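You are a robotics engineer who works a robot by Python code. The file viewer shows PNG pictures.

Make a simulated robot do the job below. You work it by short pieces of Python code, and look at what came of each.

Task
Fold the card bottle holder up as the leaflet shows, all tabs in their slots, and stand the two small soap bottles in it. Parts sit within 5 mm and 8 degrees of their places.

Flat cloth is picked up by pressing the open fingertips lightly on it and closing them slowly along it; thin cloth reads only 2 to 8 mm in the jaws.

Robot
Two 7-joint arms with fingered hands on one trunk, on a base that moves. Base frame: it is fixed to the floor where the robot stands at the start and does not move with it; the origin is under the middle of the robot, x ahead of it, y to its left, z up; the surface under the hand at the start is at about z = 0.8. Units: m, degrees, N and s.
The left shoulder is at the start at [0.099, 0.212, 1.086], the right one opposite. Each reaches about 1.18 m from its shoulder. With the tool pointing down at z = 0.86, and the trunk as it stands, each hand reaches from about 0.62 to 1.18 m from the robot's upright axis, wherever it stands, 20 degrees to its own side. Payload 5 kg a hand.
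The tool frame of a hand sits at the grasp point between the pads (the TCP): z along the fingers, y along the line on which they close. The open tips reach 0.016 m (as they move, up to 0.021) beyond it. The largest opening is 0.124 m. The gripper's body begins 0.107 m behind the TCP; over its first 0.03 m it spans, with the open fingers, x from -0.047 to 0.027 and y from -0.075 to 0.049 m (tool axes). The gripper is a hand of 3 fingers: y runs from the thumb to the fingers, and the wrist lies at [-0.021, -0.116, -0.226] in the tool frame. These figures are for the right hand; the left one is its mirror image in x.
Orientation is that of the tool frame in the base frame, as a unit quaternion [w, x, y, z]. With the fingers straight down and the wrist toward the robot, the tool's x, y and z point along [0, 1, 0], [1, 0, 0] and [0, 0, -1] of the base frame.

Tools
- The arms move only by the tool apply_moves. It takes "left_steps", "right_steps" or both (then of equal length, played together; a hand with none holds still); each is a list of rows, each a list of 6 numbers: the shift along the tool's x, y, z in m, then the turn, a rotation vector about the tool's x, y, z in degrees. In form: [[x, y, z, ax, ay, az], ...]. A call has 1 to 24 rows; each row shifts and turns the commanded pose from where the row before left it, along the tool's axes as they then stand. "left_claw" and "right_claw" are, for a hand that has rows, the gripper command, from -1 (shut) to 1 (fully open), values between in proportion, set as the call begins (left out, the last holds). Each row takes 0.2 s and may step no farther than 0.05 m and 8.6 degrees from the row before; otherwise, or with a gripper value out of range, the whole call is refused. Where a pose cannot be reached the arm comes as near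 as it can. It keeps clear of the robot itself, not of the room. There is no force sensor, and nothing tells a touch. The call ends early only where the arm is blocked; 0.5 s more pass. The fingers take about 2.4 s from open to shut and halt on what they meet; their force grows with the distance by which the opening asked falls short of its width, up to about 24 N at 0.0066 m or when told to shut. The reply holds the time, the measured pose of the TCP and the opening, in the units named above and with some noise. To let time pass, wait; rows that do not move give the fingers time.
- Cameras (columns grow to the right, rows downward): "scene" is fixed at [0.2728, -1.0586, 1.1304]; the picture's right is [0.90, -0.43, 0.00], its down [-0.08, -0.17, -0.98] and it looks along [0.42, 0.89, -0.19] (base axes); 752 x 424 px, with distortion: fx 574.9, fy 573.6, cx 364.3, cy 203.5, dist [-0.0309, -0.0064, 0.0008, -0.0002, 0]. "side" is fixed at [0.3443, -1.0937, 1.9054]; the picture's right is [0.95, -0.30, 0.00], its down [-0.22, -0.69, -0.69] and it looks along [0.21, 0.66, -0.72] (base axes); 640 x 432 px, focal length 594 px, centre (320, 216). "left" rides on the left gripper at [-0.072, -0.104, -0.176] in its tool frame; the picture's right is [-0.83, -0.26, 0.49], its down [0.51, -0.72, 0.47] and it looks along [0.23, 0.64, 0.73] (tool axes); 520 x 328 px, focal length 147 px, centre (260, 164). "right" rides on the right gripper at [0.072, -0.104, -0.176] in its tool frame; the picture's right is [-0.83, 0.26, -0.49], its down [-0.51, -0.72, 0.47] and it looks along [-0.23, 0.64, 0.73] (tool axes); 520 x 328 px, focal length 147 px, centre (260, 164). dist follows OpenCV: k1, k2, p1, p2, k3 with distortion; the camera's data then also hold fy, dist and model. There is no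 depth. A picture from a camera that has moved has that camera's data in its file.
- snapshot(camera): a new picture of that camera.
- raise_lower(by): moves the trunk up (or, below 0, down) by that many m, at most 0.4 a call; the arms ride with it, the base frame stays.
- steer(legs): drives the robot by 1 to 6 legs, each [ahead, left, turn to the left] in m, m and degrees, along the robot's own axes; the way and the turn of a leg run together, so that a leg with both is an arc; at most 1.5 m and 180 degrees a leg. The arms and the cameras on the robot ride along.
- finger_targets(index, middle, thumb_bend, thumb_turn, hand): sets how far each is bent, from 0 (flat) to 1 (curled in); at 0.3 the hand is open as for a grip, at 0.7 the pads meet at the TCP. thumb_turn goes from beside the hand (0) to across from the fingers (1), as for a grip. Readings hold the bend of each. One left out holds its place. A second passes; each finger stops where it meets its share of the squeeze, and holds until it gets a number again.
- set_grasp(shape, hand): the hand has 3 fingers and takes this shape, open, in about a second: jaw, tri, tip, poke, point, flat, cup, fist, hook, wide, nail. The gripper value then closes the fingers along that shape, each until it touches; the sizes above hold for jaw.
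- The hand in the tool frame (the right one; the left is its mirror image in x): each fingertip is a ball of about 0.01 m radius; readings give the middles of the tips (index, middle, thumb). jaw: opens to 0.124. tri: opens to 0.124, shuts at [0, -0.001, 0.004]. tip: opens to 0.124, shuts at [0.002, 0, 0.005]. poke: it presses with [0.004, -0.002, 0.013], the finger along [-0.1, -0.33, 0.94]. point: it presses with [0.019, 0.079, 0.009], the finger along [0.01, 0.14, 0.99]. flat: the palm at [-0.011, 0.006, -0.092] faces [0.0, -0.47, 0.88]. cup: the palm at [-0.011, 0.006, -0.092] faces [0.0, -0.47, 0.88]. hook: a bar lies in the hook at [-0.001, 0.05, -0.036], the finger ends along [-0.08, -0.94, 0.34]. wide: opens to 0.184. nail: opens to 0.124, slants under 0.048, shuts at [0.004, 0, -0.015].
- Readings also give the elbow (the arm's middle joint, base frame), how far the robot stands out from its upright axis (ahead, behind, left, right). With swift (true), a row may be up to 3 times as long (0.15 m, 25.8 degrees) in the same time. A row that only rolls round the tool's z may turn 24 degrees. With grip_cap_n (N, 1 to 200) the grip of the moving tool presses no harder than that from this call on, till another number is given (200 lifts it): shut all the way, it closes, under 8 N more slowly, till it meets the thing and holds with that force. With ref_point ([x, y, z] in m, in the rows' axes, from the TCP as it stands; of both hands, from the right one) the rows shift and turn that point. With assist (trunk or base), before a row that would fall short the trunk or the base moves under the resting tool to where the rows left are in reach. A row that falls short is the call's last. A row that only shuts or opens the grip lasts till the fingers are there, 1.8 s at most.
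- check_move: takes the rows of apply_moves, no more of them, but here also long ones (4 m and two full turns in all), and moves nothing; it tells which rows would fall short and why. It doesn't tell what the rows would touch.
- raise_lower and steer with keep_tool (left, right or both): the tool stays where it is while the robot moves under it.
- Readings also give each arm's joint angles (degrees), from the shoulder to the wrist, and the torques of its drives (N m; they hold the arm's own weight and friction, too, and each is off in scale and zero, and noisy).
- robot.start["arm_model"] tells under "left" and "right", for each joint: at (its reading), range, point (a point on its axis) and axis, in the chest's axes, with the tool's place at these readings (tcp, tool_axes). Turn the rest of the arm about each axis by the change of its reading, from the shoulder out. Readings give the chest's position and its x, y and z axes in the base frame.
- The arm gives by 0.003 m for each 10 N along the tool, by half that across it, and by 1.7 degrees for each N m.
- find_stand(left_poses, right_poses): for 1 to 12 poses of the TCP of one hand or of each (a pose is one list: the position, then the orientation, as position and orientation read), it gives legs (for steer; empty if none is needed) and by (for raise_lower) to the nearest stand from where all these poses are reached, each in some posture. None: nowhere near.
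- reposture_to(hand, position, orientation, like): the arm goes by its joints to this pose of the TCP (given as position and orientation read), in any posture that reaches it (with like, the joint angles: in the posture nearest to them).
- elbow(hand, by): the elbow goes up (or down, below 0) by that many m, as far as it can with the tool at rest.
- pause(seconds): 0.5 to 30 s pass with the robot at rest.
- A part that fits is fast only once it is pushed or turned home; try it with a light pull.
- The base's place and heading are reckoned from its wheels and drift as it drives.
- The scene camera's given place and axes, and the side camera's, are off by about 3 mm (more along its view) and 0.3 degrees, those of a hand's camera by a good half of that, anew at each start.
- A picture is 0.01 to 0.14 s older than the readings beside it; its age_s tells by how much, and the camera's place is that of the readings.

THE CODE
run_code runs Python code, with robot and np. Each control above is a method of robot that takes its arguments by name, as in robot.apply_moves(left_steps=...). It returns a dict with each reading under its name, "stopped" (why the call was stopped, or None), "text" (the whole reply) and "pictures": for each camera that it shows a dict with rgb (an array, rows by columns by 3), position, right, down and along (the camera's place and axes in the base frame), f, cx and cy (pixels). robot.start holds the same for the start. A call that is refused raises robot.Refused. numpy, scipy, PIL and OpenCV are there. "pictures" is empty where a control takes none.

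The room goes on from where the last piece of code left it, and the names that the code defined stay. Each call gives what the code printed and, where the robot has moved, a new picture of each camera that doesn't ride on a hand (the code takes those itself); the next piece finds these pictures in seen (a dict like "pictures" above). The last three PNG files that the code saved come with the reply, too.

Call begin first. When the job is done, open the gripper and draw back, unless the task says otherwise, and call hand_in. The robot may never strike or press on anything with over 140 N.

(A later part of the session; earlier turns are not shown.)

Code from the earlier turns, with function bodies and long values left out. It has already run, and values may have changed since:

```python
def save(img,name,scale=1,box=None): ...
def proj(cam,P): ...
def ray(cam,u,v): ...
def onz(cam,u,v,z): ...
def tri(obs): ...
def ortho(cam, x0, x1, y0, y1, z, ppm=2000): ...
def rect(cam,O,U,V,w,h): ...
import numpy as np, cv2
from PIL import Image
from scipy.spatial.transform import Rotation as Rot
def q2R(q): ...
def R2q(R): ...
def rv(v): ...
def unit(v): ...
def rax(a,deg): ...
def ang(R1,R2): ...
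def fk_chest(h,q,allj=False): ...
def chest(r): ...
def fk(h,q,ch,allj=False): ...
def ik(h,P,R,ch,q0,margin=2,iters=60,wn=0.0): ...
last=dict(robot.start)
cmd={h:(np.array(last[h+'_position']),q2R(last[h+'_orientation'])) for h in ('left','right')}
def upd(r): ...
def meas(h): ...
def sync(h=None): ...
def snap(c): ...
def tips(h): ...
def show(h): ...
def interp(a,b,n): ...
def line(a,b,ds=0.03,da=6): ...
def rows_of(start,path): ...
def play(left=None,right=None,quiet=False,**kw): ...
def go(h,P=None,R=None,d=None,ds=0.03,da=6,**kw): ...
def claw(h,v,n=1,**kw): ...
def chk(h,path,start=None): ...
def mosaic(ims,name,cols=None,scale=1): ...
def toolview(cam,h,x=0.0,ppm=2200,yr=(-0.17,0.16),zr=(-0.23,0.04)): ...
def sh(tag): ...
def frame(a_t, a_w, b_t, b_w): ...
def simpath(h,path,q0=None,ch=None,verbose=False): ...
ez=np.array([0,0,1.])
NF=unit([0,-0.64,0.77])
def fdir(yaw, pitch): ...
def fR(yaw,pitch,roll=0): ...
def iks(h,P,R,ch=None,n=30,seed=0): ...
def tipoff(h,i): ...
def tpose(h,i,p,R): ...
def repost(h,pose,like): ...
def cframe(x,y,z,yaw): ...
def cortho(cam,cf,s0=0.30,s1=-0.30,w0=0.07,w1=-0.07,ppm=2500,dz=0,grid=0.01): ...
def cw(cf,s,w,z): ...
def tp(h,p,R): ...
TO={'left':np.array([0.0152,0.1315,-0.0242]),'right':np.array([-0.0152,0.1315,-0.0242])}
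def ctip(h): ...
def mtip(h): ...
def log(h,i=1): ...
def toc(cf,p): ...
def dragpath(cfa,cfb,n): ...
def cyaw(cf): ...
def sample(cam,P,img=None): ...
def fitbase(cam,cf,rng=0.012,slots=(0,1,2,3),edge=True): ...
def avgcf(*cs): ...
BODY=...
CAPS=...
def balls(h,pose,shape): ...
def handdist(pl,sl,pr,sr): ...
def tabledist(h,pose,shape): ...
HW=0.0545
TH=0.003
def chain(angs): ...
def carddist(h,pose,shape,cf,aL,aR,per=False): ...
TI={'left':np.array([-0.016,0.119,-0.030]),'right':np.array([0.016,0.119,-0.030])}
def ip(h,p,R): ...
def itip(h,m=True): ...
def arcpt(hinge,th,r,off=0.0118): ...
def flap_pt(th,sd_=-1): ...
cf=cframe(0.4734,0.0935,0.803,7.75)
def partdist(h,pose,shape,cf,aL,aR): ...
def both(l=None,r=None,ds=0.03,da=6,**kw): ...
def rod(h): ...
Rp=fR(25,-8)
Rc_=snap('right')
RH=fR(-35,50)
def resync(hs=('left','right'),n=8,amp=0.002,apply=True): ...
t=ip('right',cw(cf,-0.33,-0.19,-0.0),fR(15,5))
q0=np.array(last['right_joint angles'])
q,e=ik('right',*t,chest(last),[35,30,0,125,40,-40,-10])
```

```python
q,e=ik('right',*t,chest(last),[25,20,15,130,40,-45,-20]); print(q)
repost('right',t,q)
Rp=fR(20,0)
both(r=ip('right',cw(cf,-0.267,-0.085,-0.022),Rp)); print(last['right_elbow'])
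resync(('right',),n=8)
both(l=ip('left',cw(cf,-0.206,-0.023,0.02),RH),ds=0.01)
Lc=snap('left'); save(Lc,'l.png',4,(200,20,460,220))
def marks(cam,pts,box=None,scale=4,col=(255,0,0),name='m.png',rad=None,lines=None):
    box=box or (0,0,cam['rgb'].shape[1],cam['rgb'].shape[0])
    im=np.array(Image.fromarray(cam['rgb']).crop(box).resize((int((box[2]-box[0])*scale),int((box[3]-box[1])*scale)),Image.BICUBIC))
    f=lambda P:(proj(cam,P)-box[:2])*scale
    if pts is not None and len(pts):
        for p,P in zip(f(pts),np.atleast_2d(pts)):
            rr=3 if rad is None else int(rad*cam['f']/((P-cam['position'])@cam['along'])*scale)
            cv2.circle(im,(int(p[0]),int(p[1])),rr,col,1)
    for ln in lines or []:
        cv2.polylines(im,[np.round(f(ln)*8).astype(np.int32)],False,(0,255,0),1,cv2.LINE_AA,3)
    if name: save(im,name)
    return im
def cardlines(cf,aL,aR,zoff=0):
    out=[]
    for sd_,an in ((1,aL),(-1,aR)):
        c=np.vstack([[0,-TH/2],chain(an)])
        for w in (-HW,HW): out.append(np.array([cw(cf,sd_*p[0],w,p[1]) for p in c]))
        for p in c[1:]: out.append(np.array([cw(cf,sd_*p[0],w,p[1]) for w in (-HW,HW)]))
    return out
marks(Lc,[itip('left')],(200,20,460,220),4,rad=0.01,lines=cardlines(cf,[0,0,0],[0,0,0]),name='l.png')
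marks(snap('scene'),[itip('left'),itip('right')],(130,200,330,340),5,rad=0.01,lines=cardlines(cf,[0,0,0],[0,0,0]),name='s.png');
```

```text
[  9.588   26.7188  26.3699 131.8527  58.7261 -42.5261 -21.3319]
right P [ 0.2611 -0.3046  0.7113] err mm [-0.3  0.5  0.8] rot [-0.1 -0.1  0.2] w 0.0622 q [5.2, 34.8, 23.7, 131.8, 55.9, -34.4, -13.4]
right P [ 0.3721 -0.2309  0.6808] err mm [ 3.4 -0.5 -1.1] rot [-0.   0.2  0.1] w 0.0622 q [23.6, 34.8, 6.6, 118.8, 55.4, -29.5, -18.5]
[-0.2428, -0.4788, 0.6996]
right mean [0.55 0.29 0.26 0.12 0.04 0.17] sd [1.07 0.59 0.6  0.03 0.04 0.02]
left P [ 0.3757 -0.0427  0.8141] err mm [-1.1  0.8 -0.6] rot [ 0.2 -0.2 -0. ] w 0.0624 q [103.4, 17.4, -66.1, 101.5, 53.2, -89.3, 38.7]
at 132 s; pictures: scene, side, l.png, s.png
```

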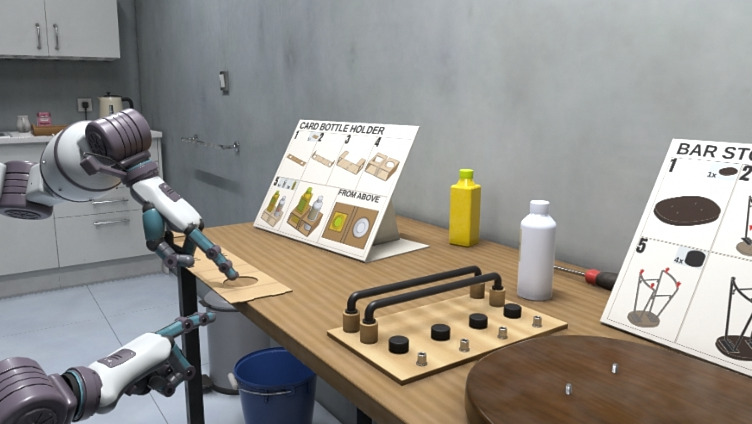

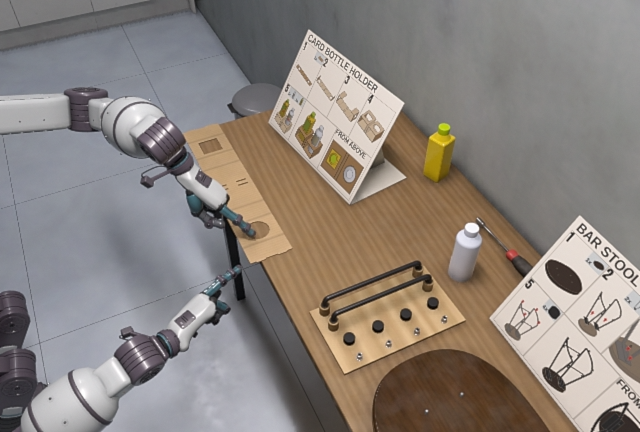

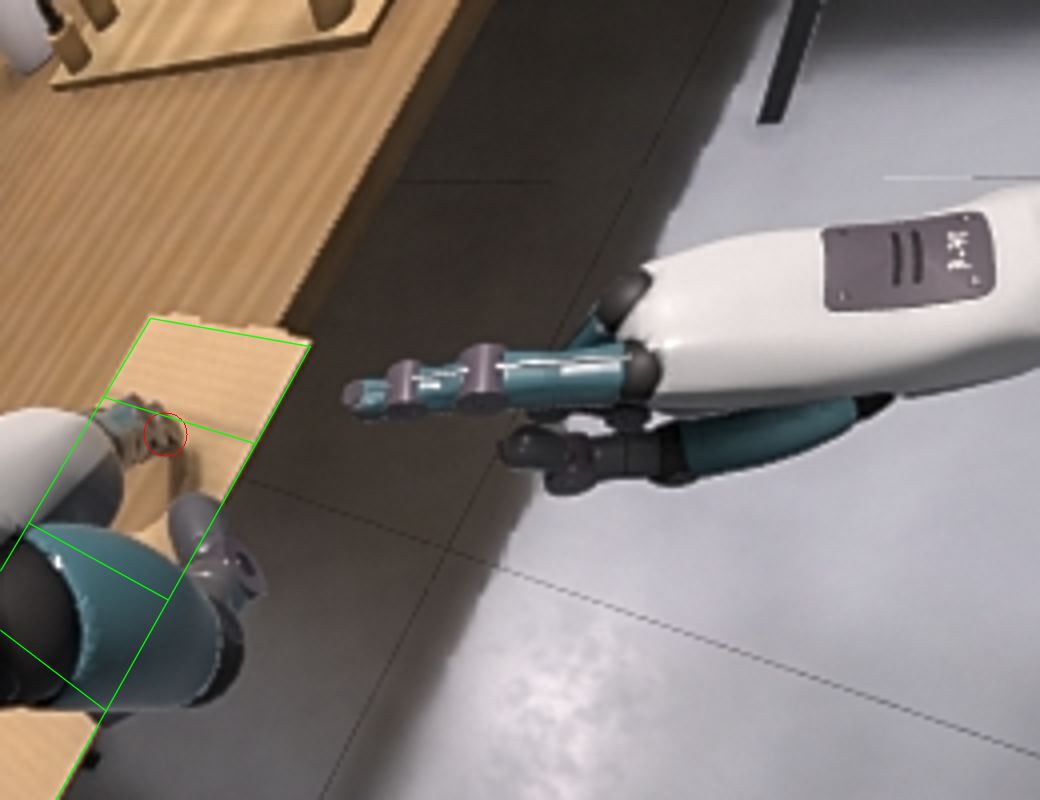

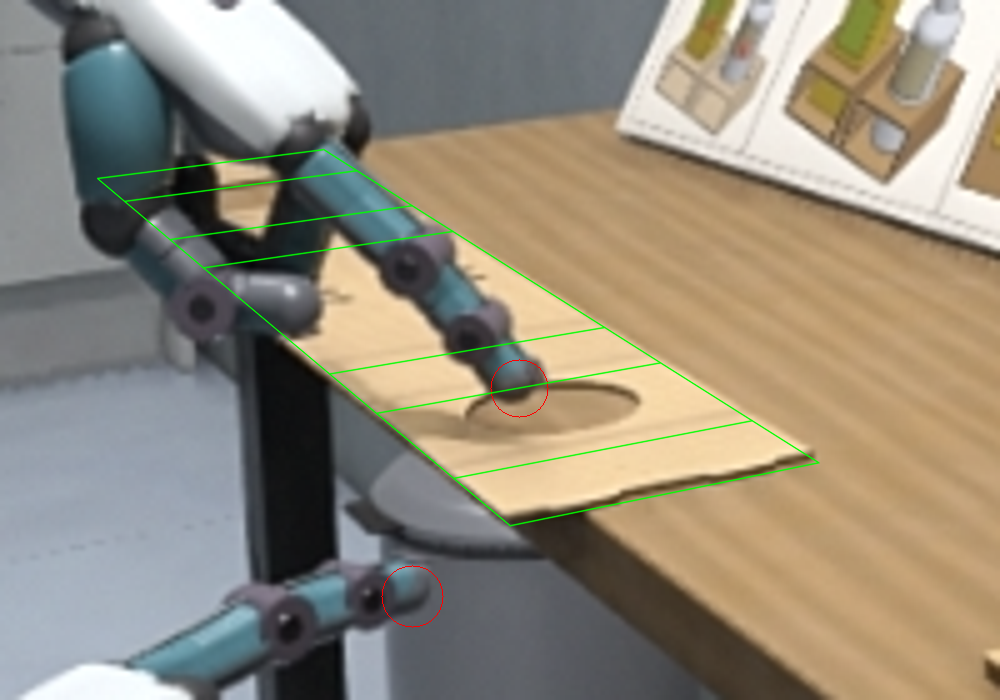

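```python
def logi(h):
    P,R=meas(h); Pc,Rc=cmd[h]
    print(h[0],'cmd',np.round(toc(cf,itip(h,False))*1000,1),'meas',np.round(toc(cf,itip(h))*1000,1),'rot',np.round(cf[1].T@np.degrees(Rot.from_matrix(R@Rc.T).as_rotvec()),2),'fing',np.round((tipoff(h,0)-TI[h])*1000,1),last[h+'_joint torques'][3:])
both(l=ip('left',cw(cf,-0.206,-0.023,0.003),RH),ds=0.004,quiet=True); logi('left')
both(r=ip('right',cw(cf,-0.267,-0.046,-0.022),Rp),ds=0.008,quiet=True); logi('right')
def flap_pt(th,sd_=-1):
    r=0.045-0.00015*max(th,0); o=arcpt(chain([0,0,0])[2],th,r,0.011); w=np.interp(th,[36,65],[-0.046,-0.02])
    return cw(cf,sd_*o[0],w,o[1])
ims=[];ims2=[]
for ths in ([-8,-4,0],[4,8,12],[16,20,25,30]):
    play(right=[ip('right',flap_pt(t),Rp) for t in ths],quiet=True); logi('right'); logi('left')
    ims.append(marks(snap('scene'),None,(170,230,320,330),3.4,name=None)); ims2.append(marks(snap('left'),None,(200,70,350,170),3.4,name=None))
mosaic(ims+ims2,'a.png',3)
```

```text
l cmd [-206.  -23.    3.] meas [-204.2  -22.2    6.5] rot [-0.09 -0.75  0.08] fing [-0.4 -0.9 -2.2] [7.02, -0.26, 0.74, 0.42]
r cmd [-267.  -46.  -22.] meas [-268.3  -46.6  -22.3] rot [0.15 0.05 0.18] fing [0.3 0.5 0. ] [11.71, 0.51, 1.87, 0.41]
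r cmd [-267.   -46.   -12.5] meas [-267.   -46.   -12.7] rot [ 0.08 -0.03  0.15] fing [-0.5 -1.3  0.1] [12.05, 0.65, 1.76, 0.28]
l cmd [-206.  -23.    3.] meas [-205.8  -21.6    4.3] rot [ 0.2  -0.25  0.15] fing [-0.9  1.8 -4. ] [5.73, -0.26, 1.06, 0.36]
r cmd [-266.5  -46.    -3.3] meas [-268.2  -47.6   -4.4] rot [0.02 0.3  0.23] fing [ 1.1  1.9 -3.2] [12.45, 0.66, 1.98, 0.28]
l cmd [-206.  -23.    3.] meas [-205.6  -21.7    6.6] rot [-0.34 -0.75  0.2 ] fing [-0.9  0.8 -1.9] [7.56, -0.22, 1.07, 0.38]
r cmd [-262.6  -46.     9.2] meas [-263.1  -47.1    9.1] rot [-0.21 -0.22  0.03] fing [ 0.   2.5 -3.4] [11.34, 0.67, 1.9, 0.15]
l cmd [-206.  -23.    3.] meas [-204.9  -22.8    4.1] rot [ 0.24 -0.36  0.08] fing [-1.5  2.3 -3.8] [6.51, -0.38, 1.02, 0.23]
at 139 s; pictures: scene, side, a.png
```

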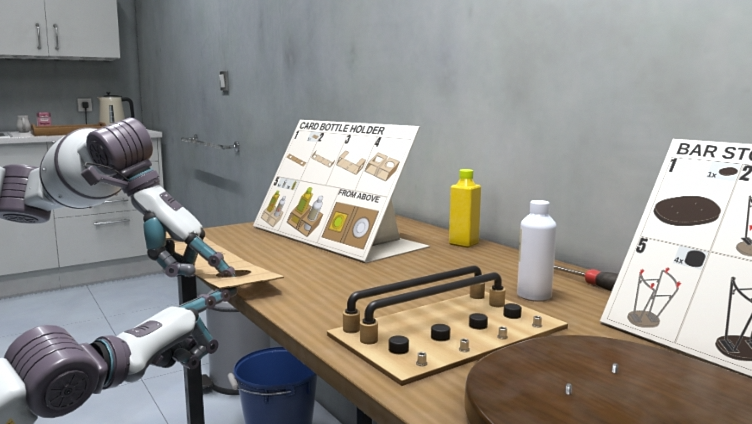

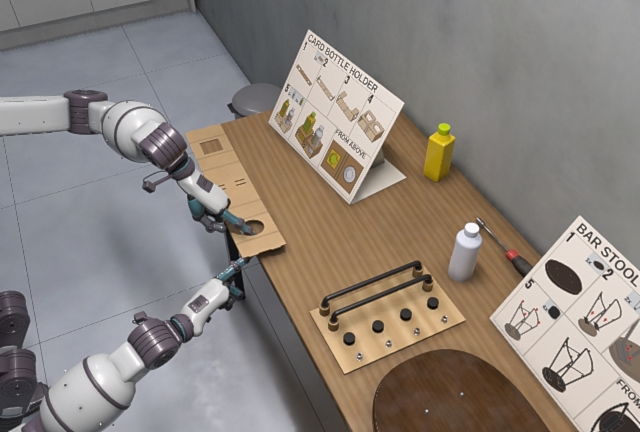

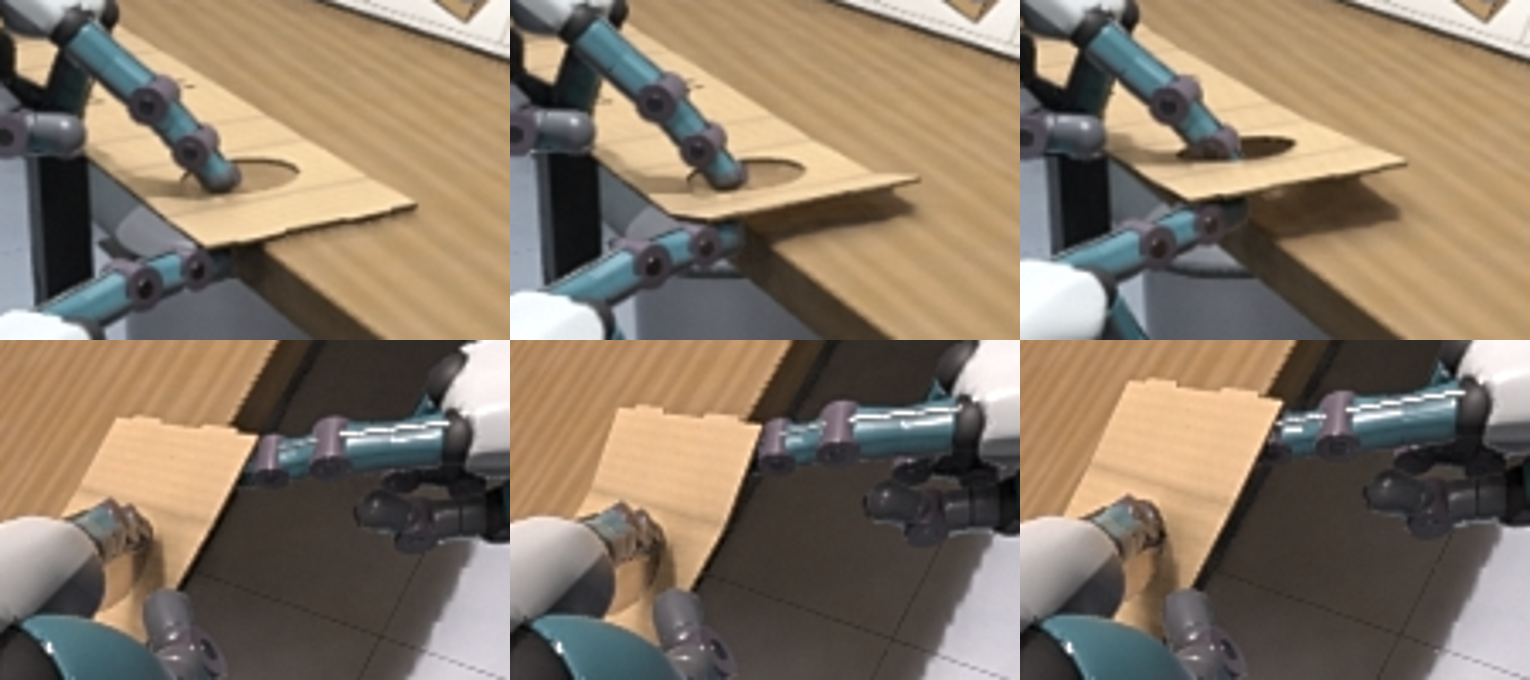

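```python
A1=(snap('left'),snap('scene'),snap('side'))
play(right=[ip('right',flap_pt(t),Rp) for t in (25,20,15,10,5,0,-5,-10,-14)],quiet=True); logi('right'); logi('left')
a1=marks(snap('scene'),None,(170,230,320,330),3.4,name=None)
both(l=ip('left',cw(cf,-0.206,-0.023,0.05),RH),ds=0.006,quiet=True)
both(l=ip('left',cw(cf,-0.05,-0.0,0.07),RH),quiet=True)
Lc=snap('left');Sd=snap('side')
mosaic([cortho(c,cf) for c in (Lc,Sd)],'a.png',1)
mosaic([a1,marks(snap('scene'),None,(170,230,320,330),3.4,name=None)],'b.png')
```

```text
r cmd [-263.   -46.   -23.1] meas [-263.3  -45.7  -22.7] rot [-0.21 -0.22  0.03] fing [ 0.   2.2 -3.8] [11.58, 0.69, 1.7, 0.18]
l cmd [-206.  -23.    3.] meas [-205.   -22.9    4.7] rot [ 0.28 -0.46 -0.03] fing [-0.9  0.6 -2.2] [7.82, -0.56, 1.04, 0.51]
at 145 s; pictures: scene, side, a.png, b.png
```

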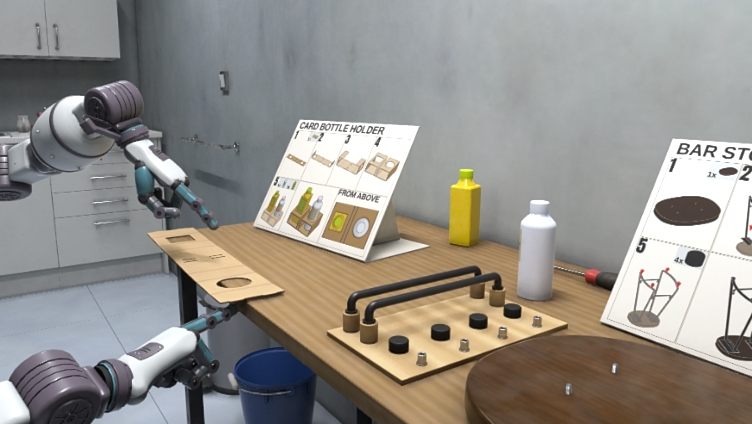

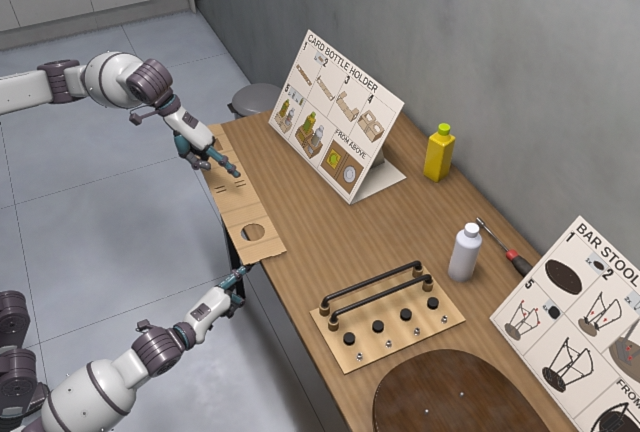

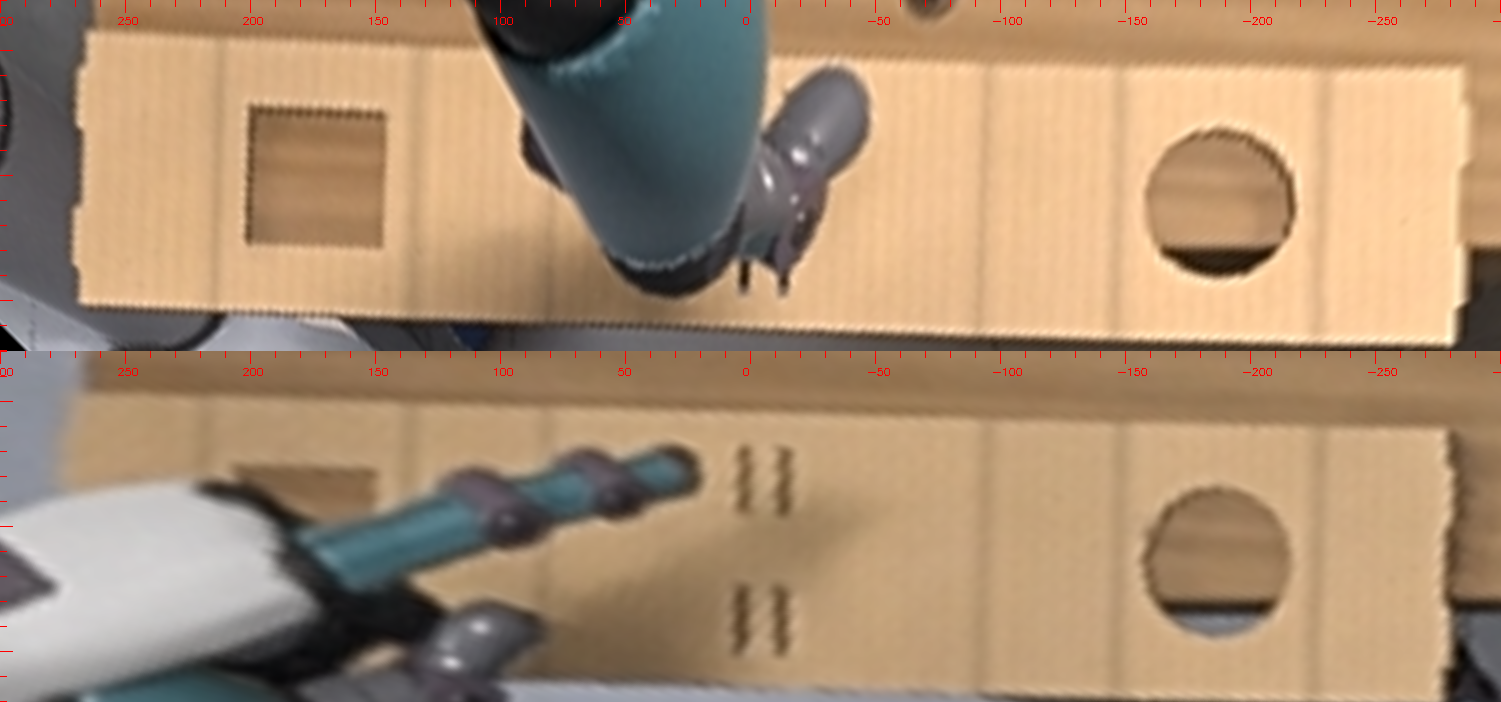

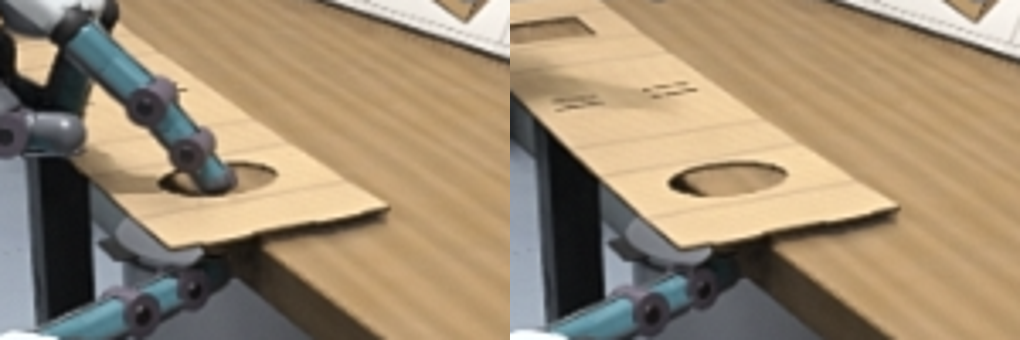

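```python
cf=cframe(*cw(cf,-0.004,-0.0055,0),6.05)
both(l=ip('left',cw(cf,-0.203,0.035,0.03),RH),quiet=True)
Lc=snap('left'); m1=marks(Lc,[itip('left'),cw(cf,-0.203,0.035,0)],(200,70,350,170),3.4,lines=cardlines(cf,[0,0,0],[0,0,0]),name=None)
both(l=ip('left',cw(cf,-0.203,0.035,0.000),RH),ds=0.004,quiet=True); logi('left')
def flap_pt(th,sd_=-1,w0=-0.040,w1=-0.012):
    r=0.045-0.00015*max(th,0); o=arcpt(chain([0,0,0])[2],th,r,0.0105); w=np.interp(th,[36,65],[w0,w1])
    return cw(cf,sd_*o[0],w,o[1])
both(r=ip('right',flap_pt(-14),Rp),ds=0.005,quiet=True); logi('right'); print(tabledist('right',cmd['right'],'rod'))
ims=[];ims2=[]
for ths in ([-10,-5,0,4,8,12],[16,20,25,30],):
    play(right=[ip('right',flap_pt(t),Rp) for t in ths],quiet=True); logi('right'); logi('left')
    ims.append(marks(snap('scene'),None,(170,230,320,330),3.4,name=None)); ims2.append(marks(snap('left'),None,(200,70,350,170),3.4,name=None))
mosaic([m1]+ims+[m1*0]+ims2,'a.png',3)
```

```text
l cmd [-203.   35.    0.] meas [-201.5   35.9    6.9] rot [-0.34 -1.01  0.03] fing [-0.6  0.9 -0.6] [6.2, -0.41, 0.44, 0.36]
r cmd [-263.1  -40.   -22.6] meas [-263.2  -41.2  -22.5] rot [-0.16 -0.17  0.16] fing [ 0.   2.2 -3.8] [11.41, 0.55, 1.59, 0.26]
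(11.5, 'index')
r cmd [-266.4  -40.    -2.8] meas [-266.7  -40.3   -2.5] rot [-0.31 -0.01  0.02] fing [ 0.8  5.6 -8.2] [11.74, 0.88, 2.2, 0.34]
l cmd [-203.   35.    0.] meas [-202.5   35.8    9. ] rot [-0.86 -1.51  0.04] fing [ 0.3  0.2 -0.2] [5.33, -0.01, 0.22, 0.2]
r cmd [-262.3  -40.     9.7] meas [-262.1  -41.    10.4] rot [-0.16 -0.17  0.16] fing [-1.2 -5.2  4.7] [11.47, 0.72, 1.96, 0.33]
l cmd [-203.   35.    0.] meas [-202.9   37.     8.9] rot [-0.86 -1.51  0.04] fing [-0.1 -1.3 -0.5] [6.94, 0.18, 0.12, 0.16]
at 153 s; pictures: scene, side, a.png
```

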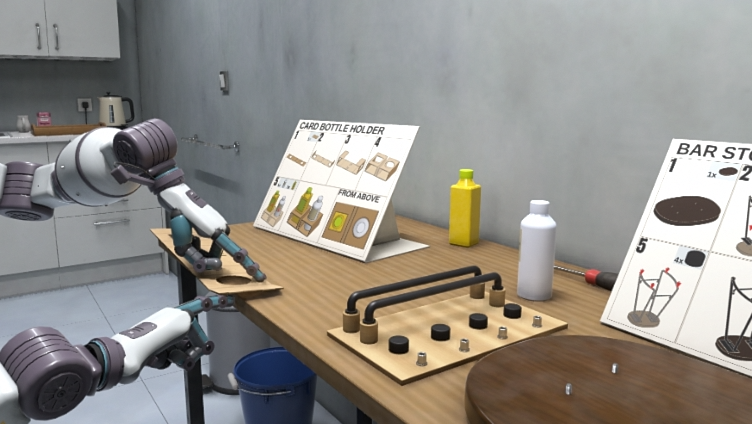

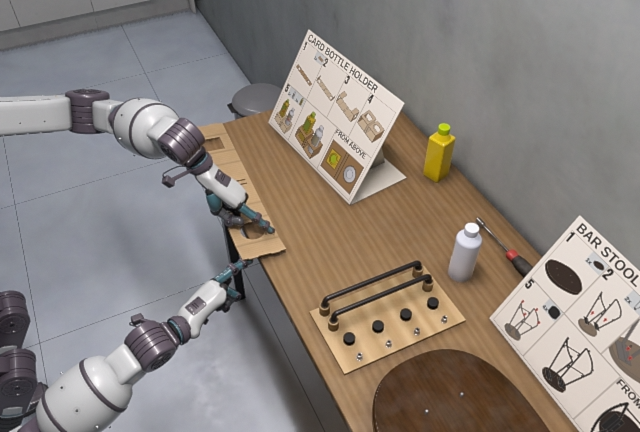

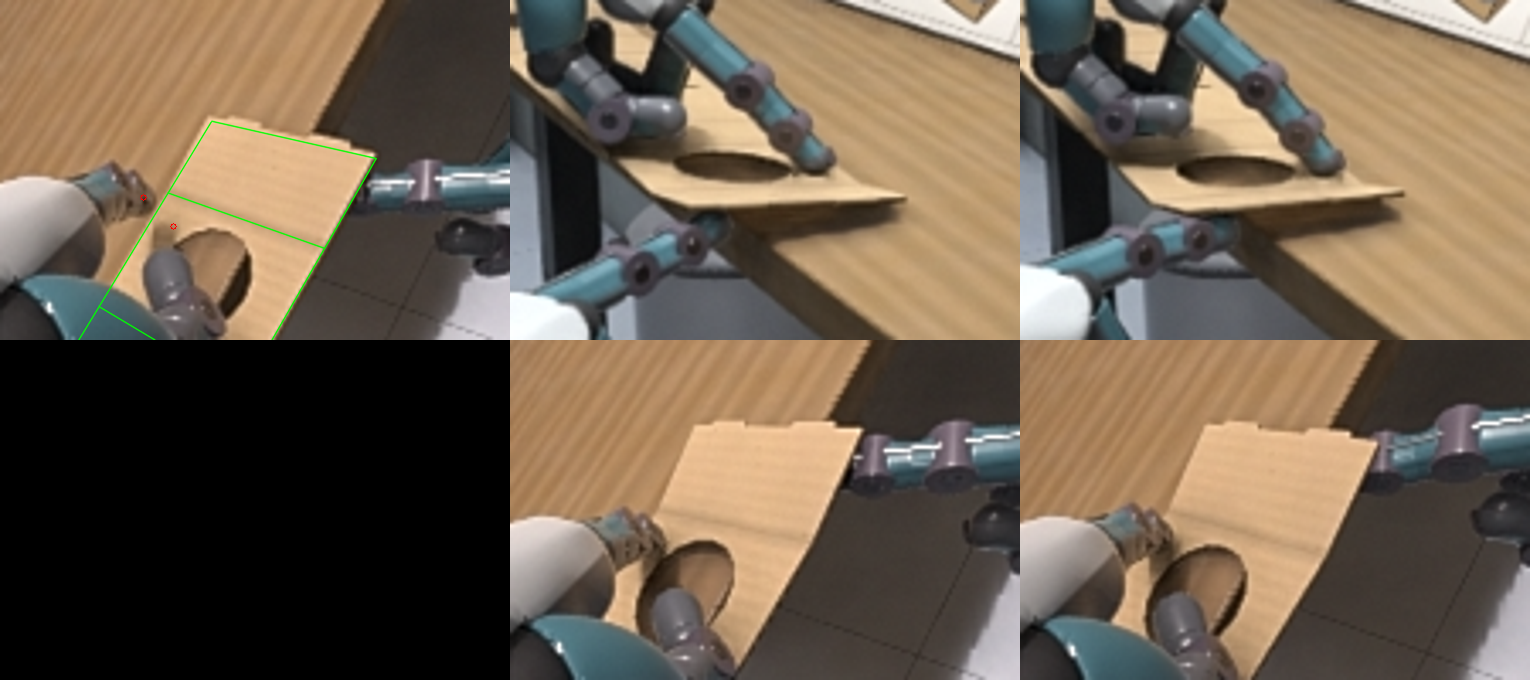

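```python
print(last['right_bend'])
play(right=[ip('right',flap_pt(t),Rp) for t in (25,20,15,10,5,0,-5,-10,-14)],quiet=True); logi('right'); logi('left')
both(r=ip('right',cw(cf,-0.30,-0.14,-0.02),Rp),quiet=True)
both(l=ip('left',cw(cf,-0.203,0.035,0.04),RH),ds=0.006,quiet=True)
both(l=ip('left',cw(cf,-0.02,0.03,0.07),RH),quiet=True)
Lc=snap('left');Sd=snap('side')
mosaic([cortho(c,cf) for c in (Lc,Sd)],'a.png',1)
print(last['right_bend'],last['right_fingertips'])
for rol in (90,130,170):
    for yaw,pit in ((20,0),(10,0),(10,-10)):
        o=iks('right',*ip('right',flap_pt(20),fR(yaw,pit,rol)),n=20); o=o[o[:,5]<0]
        print(rol,yaw,pit); print(np.round(o[:2],1))
```

```text
[0.03, 1.0, 1.0, 0.86]
r cmd [-263.1  -40.   -22.6] meas [-264.   -40.6  -21.6] rot [-0.19 -0.28  0.07] fing [-0.1 -1.  -0.6] [11.16, 0.59, 1.83, 0.18]
l cmd [-203.   35.    0.] meas [-203.    36.8    7.6] rot [-0.5  -1.2  -0.07] fing [ 0.  -1.4  1. ] [6.55, 0.36, -0.37, 0.29]
[0.0, 1.0, 1.0, 0.86] [[0.0159, 0.118, -0.0306], [-0.0138, -0.0093, -0.07], [0.0227, 0.0433, -0.0445]]
90 20 0
[[  30.1   11.3   15.3  117.9   79.5  -47.9   33.8   26.1   -0.2   -0.3    0.6]
 [  34.9   60.6  -24.5  117.9 -107.2   -6.6 -110.6   26.1   -0.2   -0.6    0.8]]
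90 10 0
[[ 27.4  12.7   8.5 121.7  63.2 -33.6  47.2  22.3  -0.2  -0.3   0.6]
 [ 27.   15.7   6.7 121.7  62.4 -30.8  49.9  22.3  -0.2  -0.3   0.6]]
90 10 -10
[[  33.6   49.4  -24.8  115.4  -96.7  -16.4 -134.2   28.6   -0.2   -0.5    0.8]
 [  28.4   38.2  -12.7  115.4 -133.2   -4.5 -104.4   28.6   -0.2   -0.5    0.7]]
130 20 0
[[ 27.6  44.1  -8.4 120.7 131.1  -4.   40.6  23.3  -0.2  -0.5   0.7]
 [ 27.   23.    5.9 120.7  89.6 -26.1  71.2  23.3  -0.2  -0.4   0.6]]
130 10 0
[[  29.8   42.6  -14.5  123.8  -43.3  -11.7 -150.1   20.2   -0.2   -0.5    0.7]
 [  35.3   52.9  -25.6  123.8  -62.3  -21.3 -124.9   20.2   -0.2   -0.6    0.8]]
130 10 -10
[[  29.    37.9  -14.8  117.6 -117.4  -13.2  -82.5   26.4   -0.2   -0.5    0.7]
 [  33.9   47.7  -25.4  117.6 -100.5  -23.9  -94.    26.4   -0.2   -0.5    0.8]]
170 20 0
[[  27.5   39.4   -4.8  123.6   -6.7   -2.5 -144.7   20.4   -0.2   -0.5    0.7]
 [  27.5   39.4   -4.8  123.6   -7.2   -2.5 -144.2   20.4   -0.2   -0.5    0.7]]
170 10 0
[[  28.1   28.5   -4.8  126.4  -14.9  -12.1 -148.3   17.6   -0.2   -0.4    0.7]
 [  28.2   29.2   -5.3  126.4  -18.1  -12.3 -144.7   17.6   -0.2   -0.4    0.7]]
170 10 -10
[[  27.6    2.2   10.   120.8   99.   -19.4   82.5   23.2   -0.3   -0.2    0.6]
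 [  26.6   24.9   -4.9  120.8 -125.6   -7.5  -41.8   23.2   -0.2   -0.4    0.7]]
at 161 s; pictures: scene, side, a.png
```

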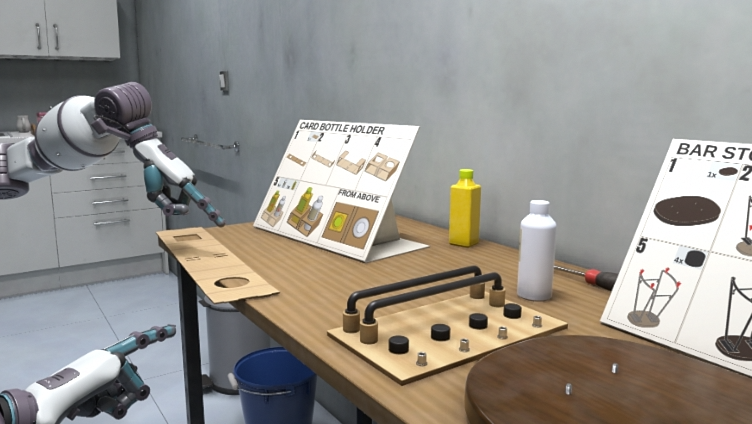

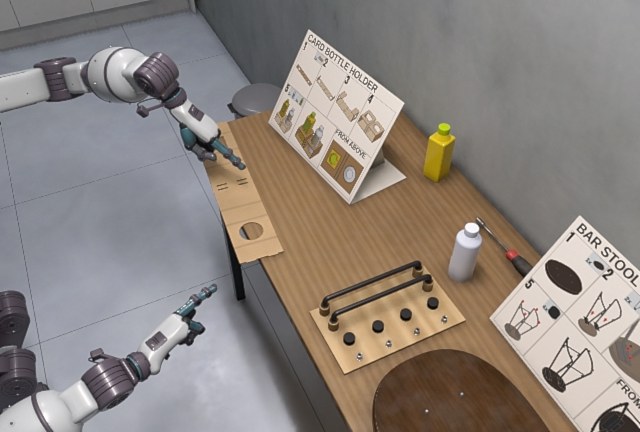

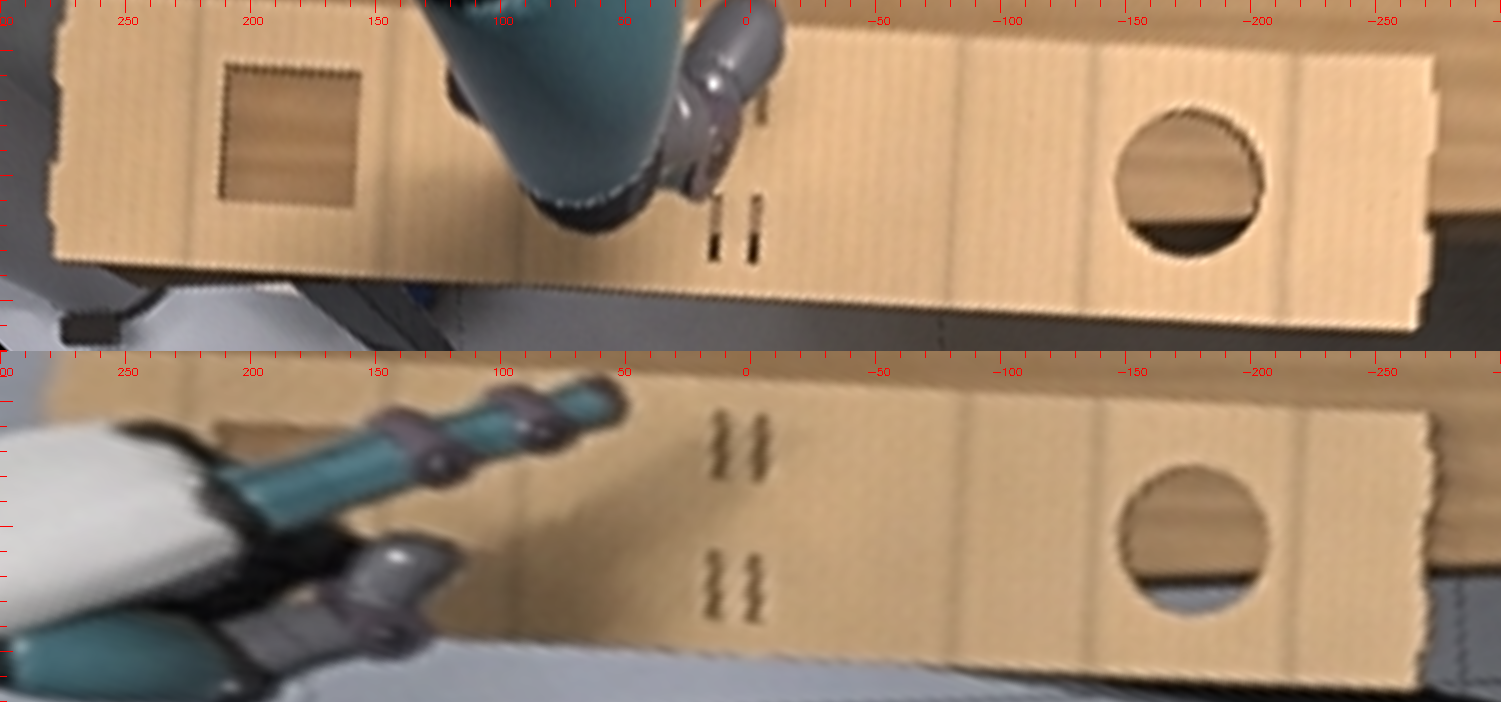

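```python
def snap(c):
    p=dict(robot.snapshot(camera=c)['pictures'][c])
    if c=='side': p['position']=p['position']+np.array([0.002,0.0025,0])
    if c=='scene': p['position']=p['position']+0.001*p['right']+0.003*p['down']
    return p
cf=cframe(*cw(cf,0.0055,0.0064,0),3.05)
c3=fitbase(snap('side'),cf,0.004,edge=False)
upd(robot.set_grasp(shape='flat',hand='right')); upd(robot.finger_targets(index=1.0,hand='right')); upd(robot.pause(seconds=2.5)); print(last['right_fingertips'],last['right_bend'])
CAPS['mrod']=BODY+[c for c in CAPS['flat'] if c[0] in('middle','th1','th2')]+[('i1',(0.01,0.038,-0.097),(0.008,0.035,-0.042),0.012),('i2',(0.008,0.035,-0.042),(0.005,0.0,-0.045),0.012)]
def mp(h,p,R): return tp(h,p,R)
def flap_pt(th,sd_=-1,w0=-0.030,w1=0.0):
    r=0.046-0.00012*max(th,0); o=arcpt(chain([0,0,0])[2],th,r,0.0105); w=np.interp(th,[36,65],[w0,w1])
    return cw(cf,sd_*o[0],w,o[1])
for yawh,yawp in ((-35,10),(-55,10),(-55,20),(-70,10)):
  hold=ip('left',cw(cf,-0.204,0.033,0.009),fR(yawh,50)); Rp=fR(yawp,0,90)
  print(yawh,yawp,partdist('left',hold,'rod',cf,[0,0,0],[0,0,100]))
  for th in (-10,30,65,90,110):
    p=mp('right',flap_pt(th),Rp); CAPS['mrodx']=[c for c in CAPS['mrod'] if c[0]!='middle']
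    print('  ',th,handdist(hold,'rod',p,'mrodx'),handdist(hold,'rod',p,'mrod'),tabledist('right',p,'mrod'),carddist('right',p,'mrodx',cf,[0,0,0],[0,0,max(th,0)])[:1])
```

```text
base [0.474  0.0971 0.803 ] 3.08 shift w,s,yaw [-0.12  2.18  0.03] score -75.1
[[0.0073, -0.0188, -0.0241], [-0.0146, 0.1306, -0.0239], [0.052, 0.0692, -0.0581]] [0.83, 0.0, 0.33, 0.07]
-35 10 [('index', (-2.0, 1.0)), ('th3', (14.6, 25.1)), ('m2', (17.4, 20.4)), ('m1', (17.4, 20.4))]
   -10 (86.6, 'th2', 'i1') (71.1, 'index', 'middle') (9.3, 'middle') [(53.6, 'R3', 'th2')]
   30 (81.8, 'th2', 'i1') (64.7, 'index', 'middle') (13.4, 'middle') [(56.6, 'R3', 'th2')]
   65 (54.8, 'th2', 'i1') (34.4, 'index', 'middle') (21.1, 'middle') [(33.2, 'R3', 'i1')]
   90 (43.3, 'th2', 'i1') (21.6, 'index', 'middle') (26.1, 'middle') [(30.8, 'R3', 'i1')]
   110 (32.9, 'th2', 'i1') (11.2, 'index', 'middle') (25.3, 'middle') [(29.7, 'R3', 'i1')]
-55 10 [('index', (-2.0, 1.0)), ('th3', (14.6, 17.9)), ('m2', (17.4, 20.4)), ('m1', (17.4, 20.4))]
   -10 (116.0, 'th3', 'i1') (71.1, 'index', 'middle') (9.3, 'middle') [(53.6, 'R3', 'th2')]
   30 (113.5, 'th3', 'i1') (65.5, 'index', 'middle') (13.4, 'middle') [(56.6, 'R3', 'th2')]
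   65 (83.7, 'th3', 'i1') (36.5, 'index', 'middle') (21.1, 'middle') [(33.2, 'R3', 'i1')]
   90 (75.0, 'th3', 'i1') (26.1, 'index', 'middle') (26.1, 'middle') [(30.8, 'R3', 'i1')]
   110 (67.9, 'th3', 'i1') (17.0, 'index', 'middle') (25.3, 'middle') [(29.7, 'R3', 'i1')]
-55 20 [('index', (-2.0, 1.0)), ('th3', (14.6, 17.9)), ('m2', (17.4, 20.4)), ('m1', (17.4, 20.4))]
   -10 (129.8, 'th3', 'i1') (71.1, 'index', 'middle') (9.3, 'middle') [(52.8, 'R3', 'th2')]
   30 (127.3, 'th3', 'i1') (65.5, 'index', 'middle') (13.4, 'middle') [(56.6, 'R3', 'th2')]
   65 (98.0, 'th3', 'i1') (36.5, 'index', 'middle') (21.1, 'middle') [(31.7, 'R3', 'i1')]
   90 (88.1, 'th3', 'i1') (26.1, 'index', 'middle') (26.1, 'middle') [(31.6, 'R3', 'i1')]
   110 (80.0, 'th3', 'i1') (17.0, 'index', 'middle') (25.3, 'middle') [(32.6, 'R3', 'i1')]
-70 10 [('index', (-2.0, 1.0)), ('th3', (14.6, 17.6)), ('m2', (17.4, 20.4)), ('m1', (17.4, 20.4))]
   -10 (129.8, 'index', 'th2') (71.1, 'index', 'middle') (9.3, 'middle') [(53.6, 'R3', 'th2')]
   30 (134.5, 'th3', 'i1') (65.5, 'index', 'middle') (13.4, 'middle') [(56.6, 'R3', 'th2')]
   65 (104.0, 'th3', 'i1') (36.7, 'index', 'middle') (21.1, 'middle') [(33.2, 'R3', 'i1')]
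   90 (95.2, 'th3', 'i1') (27.9, 'index', 'middle') (26.1, 'middle') [(30.8, 'R3', 'i1')]
   110 (88.0, 'th3', 'i1') (19.8, 'index', 'middle') (25.3, 'middle') [(29.7, 'R3', 'i1')]
at 166 s; pictures: scene, side
```

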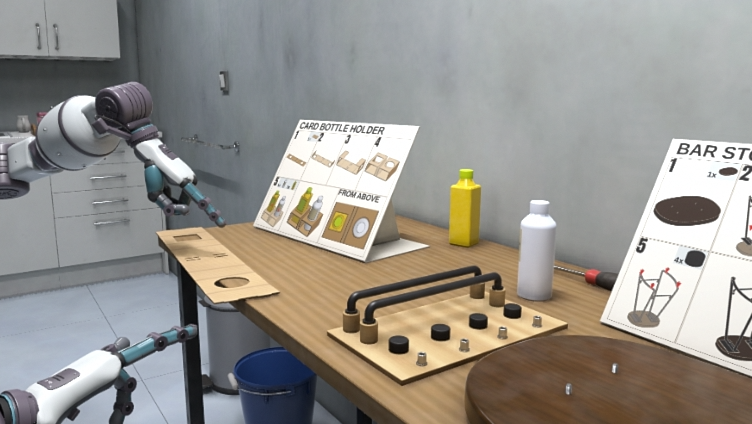

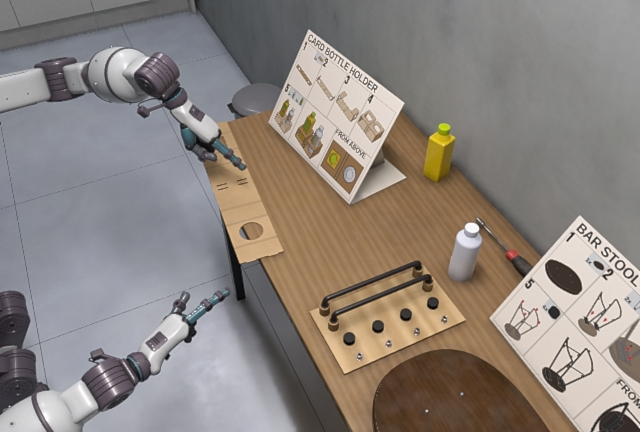

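```python
cf=avgcf(cf,c3)
Rp=fR(25,-14,90); print(Rp@NF)
RH=fR(-45,56)
t=mp('right',cw(cf,-0.27,-0.10,-0.025),Rp)
print(np.round(simpath('right',line(cmd['right'],t))[::3],1))
both(r=t,l=ip('left',cw(cf,-0.204,0.033,0.03),RH))
def logm(h):
    P,R=meas(h); Pc,Rc=cmd[h]
    print(h[0],'cmd',np.round(toc(cf,ctip(h))*1000,1),'meas',np.round(toc(cf,mtip(h))*1000,1),'rot',np.round(cf[1].T@np.degrees(Rot.from_matrix(R@Rc.T).as_rotvec()),2),'fing',np.round((tipoff(h,1)-TO[h])*1000,1),last[h+'_joint torques'][3:])
logi('left');logm('right'); print(last['right_fingertips'],last['right_bend'])
Lc=snap('left'); m1=marks(Lc,[itip('left'),cw(cf,-0.204,0.033,0)],(200,70,350,170),3.4,lines=cardlines(cf,[0,0,0],[0,0,0]),name=None)
both(l=ip('left',cw(cf,-0.204,0.033,-0.006),RH),ds=0.004,quiet=True); logi('left')
both(r=mp('right',flap_pt(-15),Rp),ds=0.01,quiet=True); logm('right'); print(tabledist('right',cmd['right'],'mrod'))
ims=[];ims2=[]
for ths in ([-10,-5,0,4,8,12],[16,20,25,30],):
    play(right=[mp('right',flap_pt(t),Rp) for t in ths],quiet=True); logm('right'); logi('left')
    ims.append(marks(snap('scene'),None,(170,230,320,330),3.4,name=None)); ims2.append(marks(snap('left'),None,(200,70,350,170),3.4,name=None))
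mosaic([m1]+ims+[m1*0]+ims2,'a.png',3)
```

```text
[-0.5417  0.8406  0.    ]
[[ 10.3  40.4  13.5 123.7  69.2 -23.3 -21.4   0. ]
 [ 10.9  42.4  12.5 121.9  88.8 -22.8 -22.7   0. ]
 [ 13.1  38.7  12.4 119.8 103.4 -27.5 -22.9   0. ]
 [ 15.1  34.3  11.6 118.  113.4 -31.6 -19.4   0. ]
 [ 16.5  29.7  10.1 116.7 121.6 -34.  -14.4   0. ]
 [ 17.3  24.8   7.8 116.1 128.6 -34.8  -8.9   0. ]]
left P [ 0.431  -0.0177  0.8402] err mm [1.  1.3 2.7] rot [ 0.3 -0.3 -0.1] w 0.0634 q [108.2, 14.9, -64.6, 87.9, 63.1, -89.7, 20.2]
right P [ 0.2622 -0.1392  0.7711] err mm [ 2.   0.5 -0.9] rot [-0.4  0.  -0.3] w 0.0748 q [17.3, 23.9, 8.3, 116.0, 127.2, -35.4, -8.3]
l cmd [-204.   33.   30.] meas [-202.8   33.9   32.7] rot [ 0.3  -0.35 -0.1 ] fing [ 0.3 -0.2 -0.3] [6.39, -0.16, 1.01, 0.45]
r cmd [-270. -100.  -25.] meas [-270.3  -98.2  -25.7] rot [-0.38  0.04 -0.33] fing [ 0.6 -0.9  0.3] [13.04, 0.81, -0.3, -0.24]
[[0.0083, -0.0084, -0.0692], [-0.0146, 0.1306, -0.0239], [0.052, 0.0692, -0.0581]] [0.99, 0.0, 0.33, 0.07]
l cmd [-204.   33.   -6.] meas [-203.8   35.9    3.7] rot [-1.24 -1.4   0.03] fing [-0.5  3.3 -4.4] [4.86, 0.15, -0.52, 0.25]
r cmd [-263.7  -30.   -23.5] meas [-266.4  -30.3  -21.8] rot [-0.53 -0.18 -0.24] fing [ 0.6 -0.9  0.3] [13.81, 0.76, -0.18, -0.23]
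(9.0, 'middle')
r cmd [-267.8  -30.    -2.5] meas [-267.8  -32.9   -2. ] rot [-0.53  0.23 -0.38] fing [-1.8  0.1  0. ] [13.37, 1.1, -0.1, -0.2]
l cmd [-204.   33.   -6.] meas [-204.9   34.9    5.7] rot [-1.67 -1.87  0.19] fing [ 0.1  0.2 -0.1] [4.67, 0.29, -1.29, 0.05]
r cmd [-264.   -30.    10.6] meas [-264.9  -31.6    8.9] rot [-0.43  0.3  -0.66] fing [-1.8  0.1  0. ] [14.46, 1.01, -0.42, -0.33]
l cmd [-204.   33.   -6.] meas [-203.5   34.4    5.9] rot [-1.78 -1.9   0.09] fing [ 0.   0.6 -2. ] [5.14, 0.2, -0.55, 0.39]
at 177 s; pictures: scene, side, a.png
```

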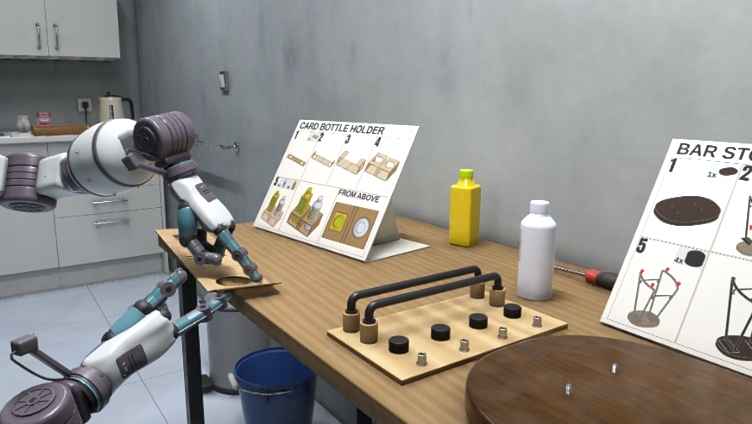

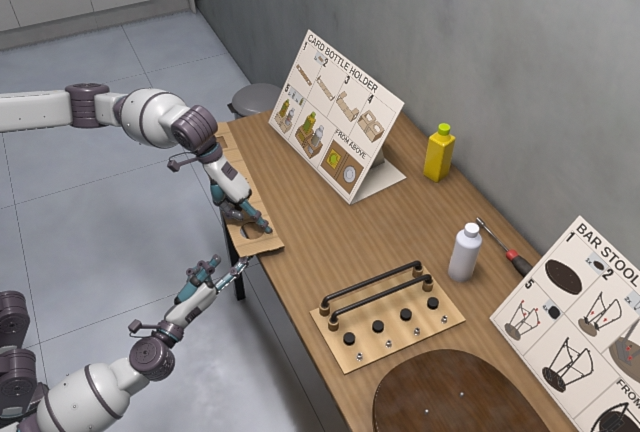

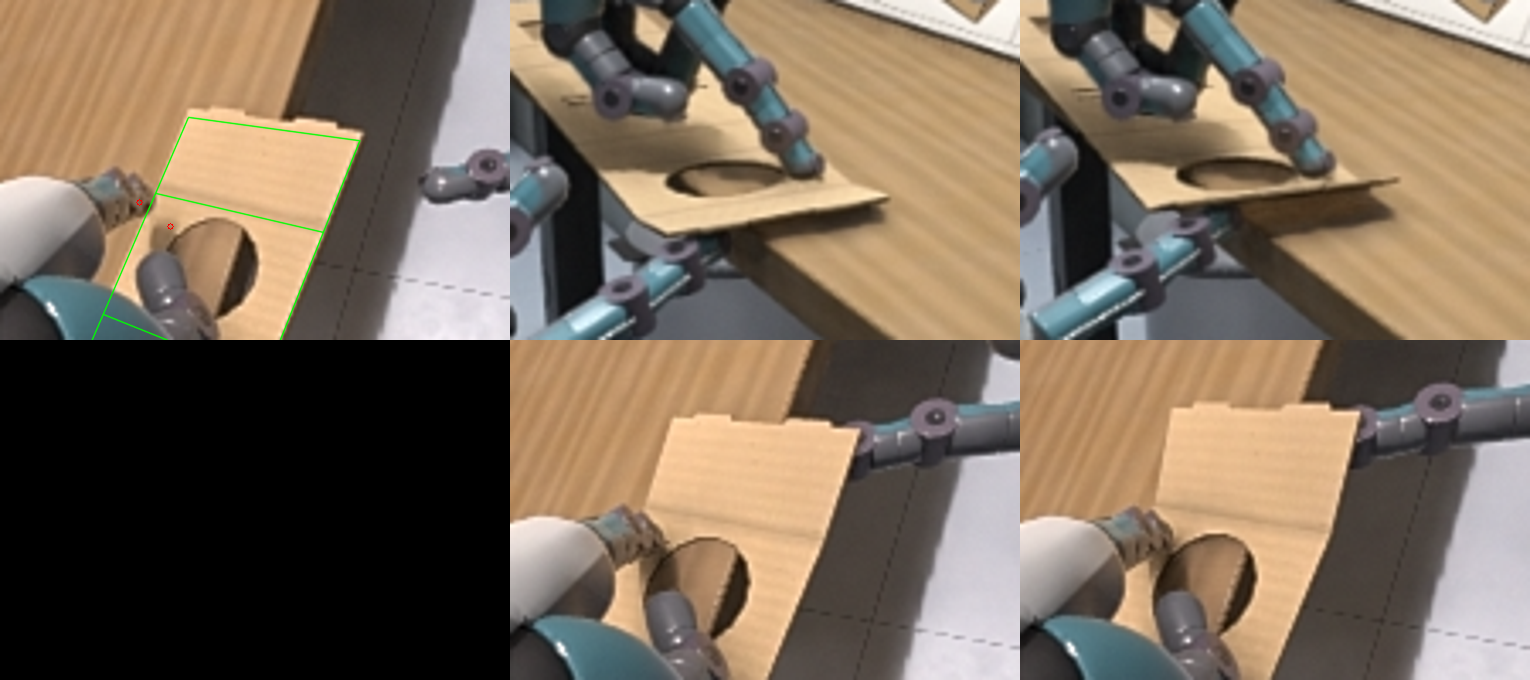

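```python
ims=[];ims2=[]
for ths in ([34,38,42,46,50],[54,58,62,66,70],[74,78,82,86,90]):
    play(right=[mp('right',flap_pt(t,w1=-0.012),Rp) for t in ths],quiet=True); logm('right'); logi('left')
    ims.append(marks(snap('scene'),None,(170,220,320,320),3.4,name=None)); ims2.append(marks(snap('left'),None,(200,70,350,170),3.4,name=None))
mosaic(ims+ims2,'a.png',3)
```

```text
r cmd [-255.8  -21.3   22.4] meas [-258.6  -23.6   20.5] rot [-0.35  0.36 -0.82] fing [-2.3 -0.4 -0.8] [13.19, 0.82, -0.18, -0.27]
l cmd [-204.   33.   -6.] meas [-203.6   35.4    7.9] rot [-1.91 -2.13  0.45] fing [-0.7 -0.3 -0.3] [5.11, 0.51, -0.83, 0.28]
r cmd [-244.7  -12.    30.2] meas [-245.5  -13.2   29.3] rot [-0.46  0.07 -0.68] fing [-1.5  0.3 -1.9] [13.23, 0.83, -0.35, -0.33]
l cmd [-204.   33.   -6.] meas [-201.6   35.     1.8] rot [-1.05 -1.23  0.28] fing [-0.5  4.1 -6.7] [7.13, 0.2, 0.77, 0.44]
r cmd [-232.5  -12.    33.7] meas [-234.2  -13.1   33.7] rot [ 0.19  0.17 -0.66] fing [-0.7  0.3 -1.2] [13.65, 0.76, -0.43, -0.26]
l cmd [-204.   33.   -6.] meas [-201.8   34.9    3.2] rot [-1.28 -1.51  0.64] fing [-2.2  4.3 -6.3] [5.64, 0.49, 0.93, 0.29]
at 182 s; pictures: scene, side, a.png
```

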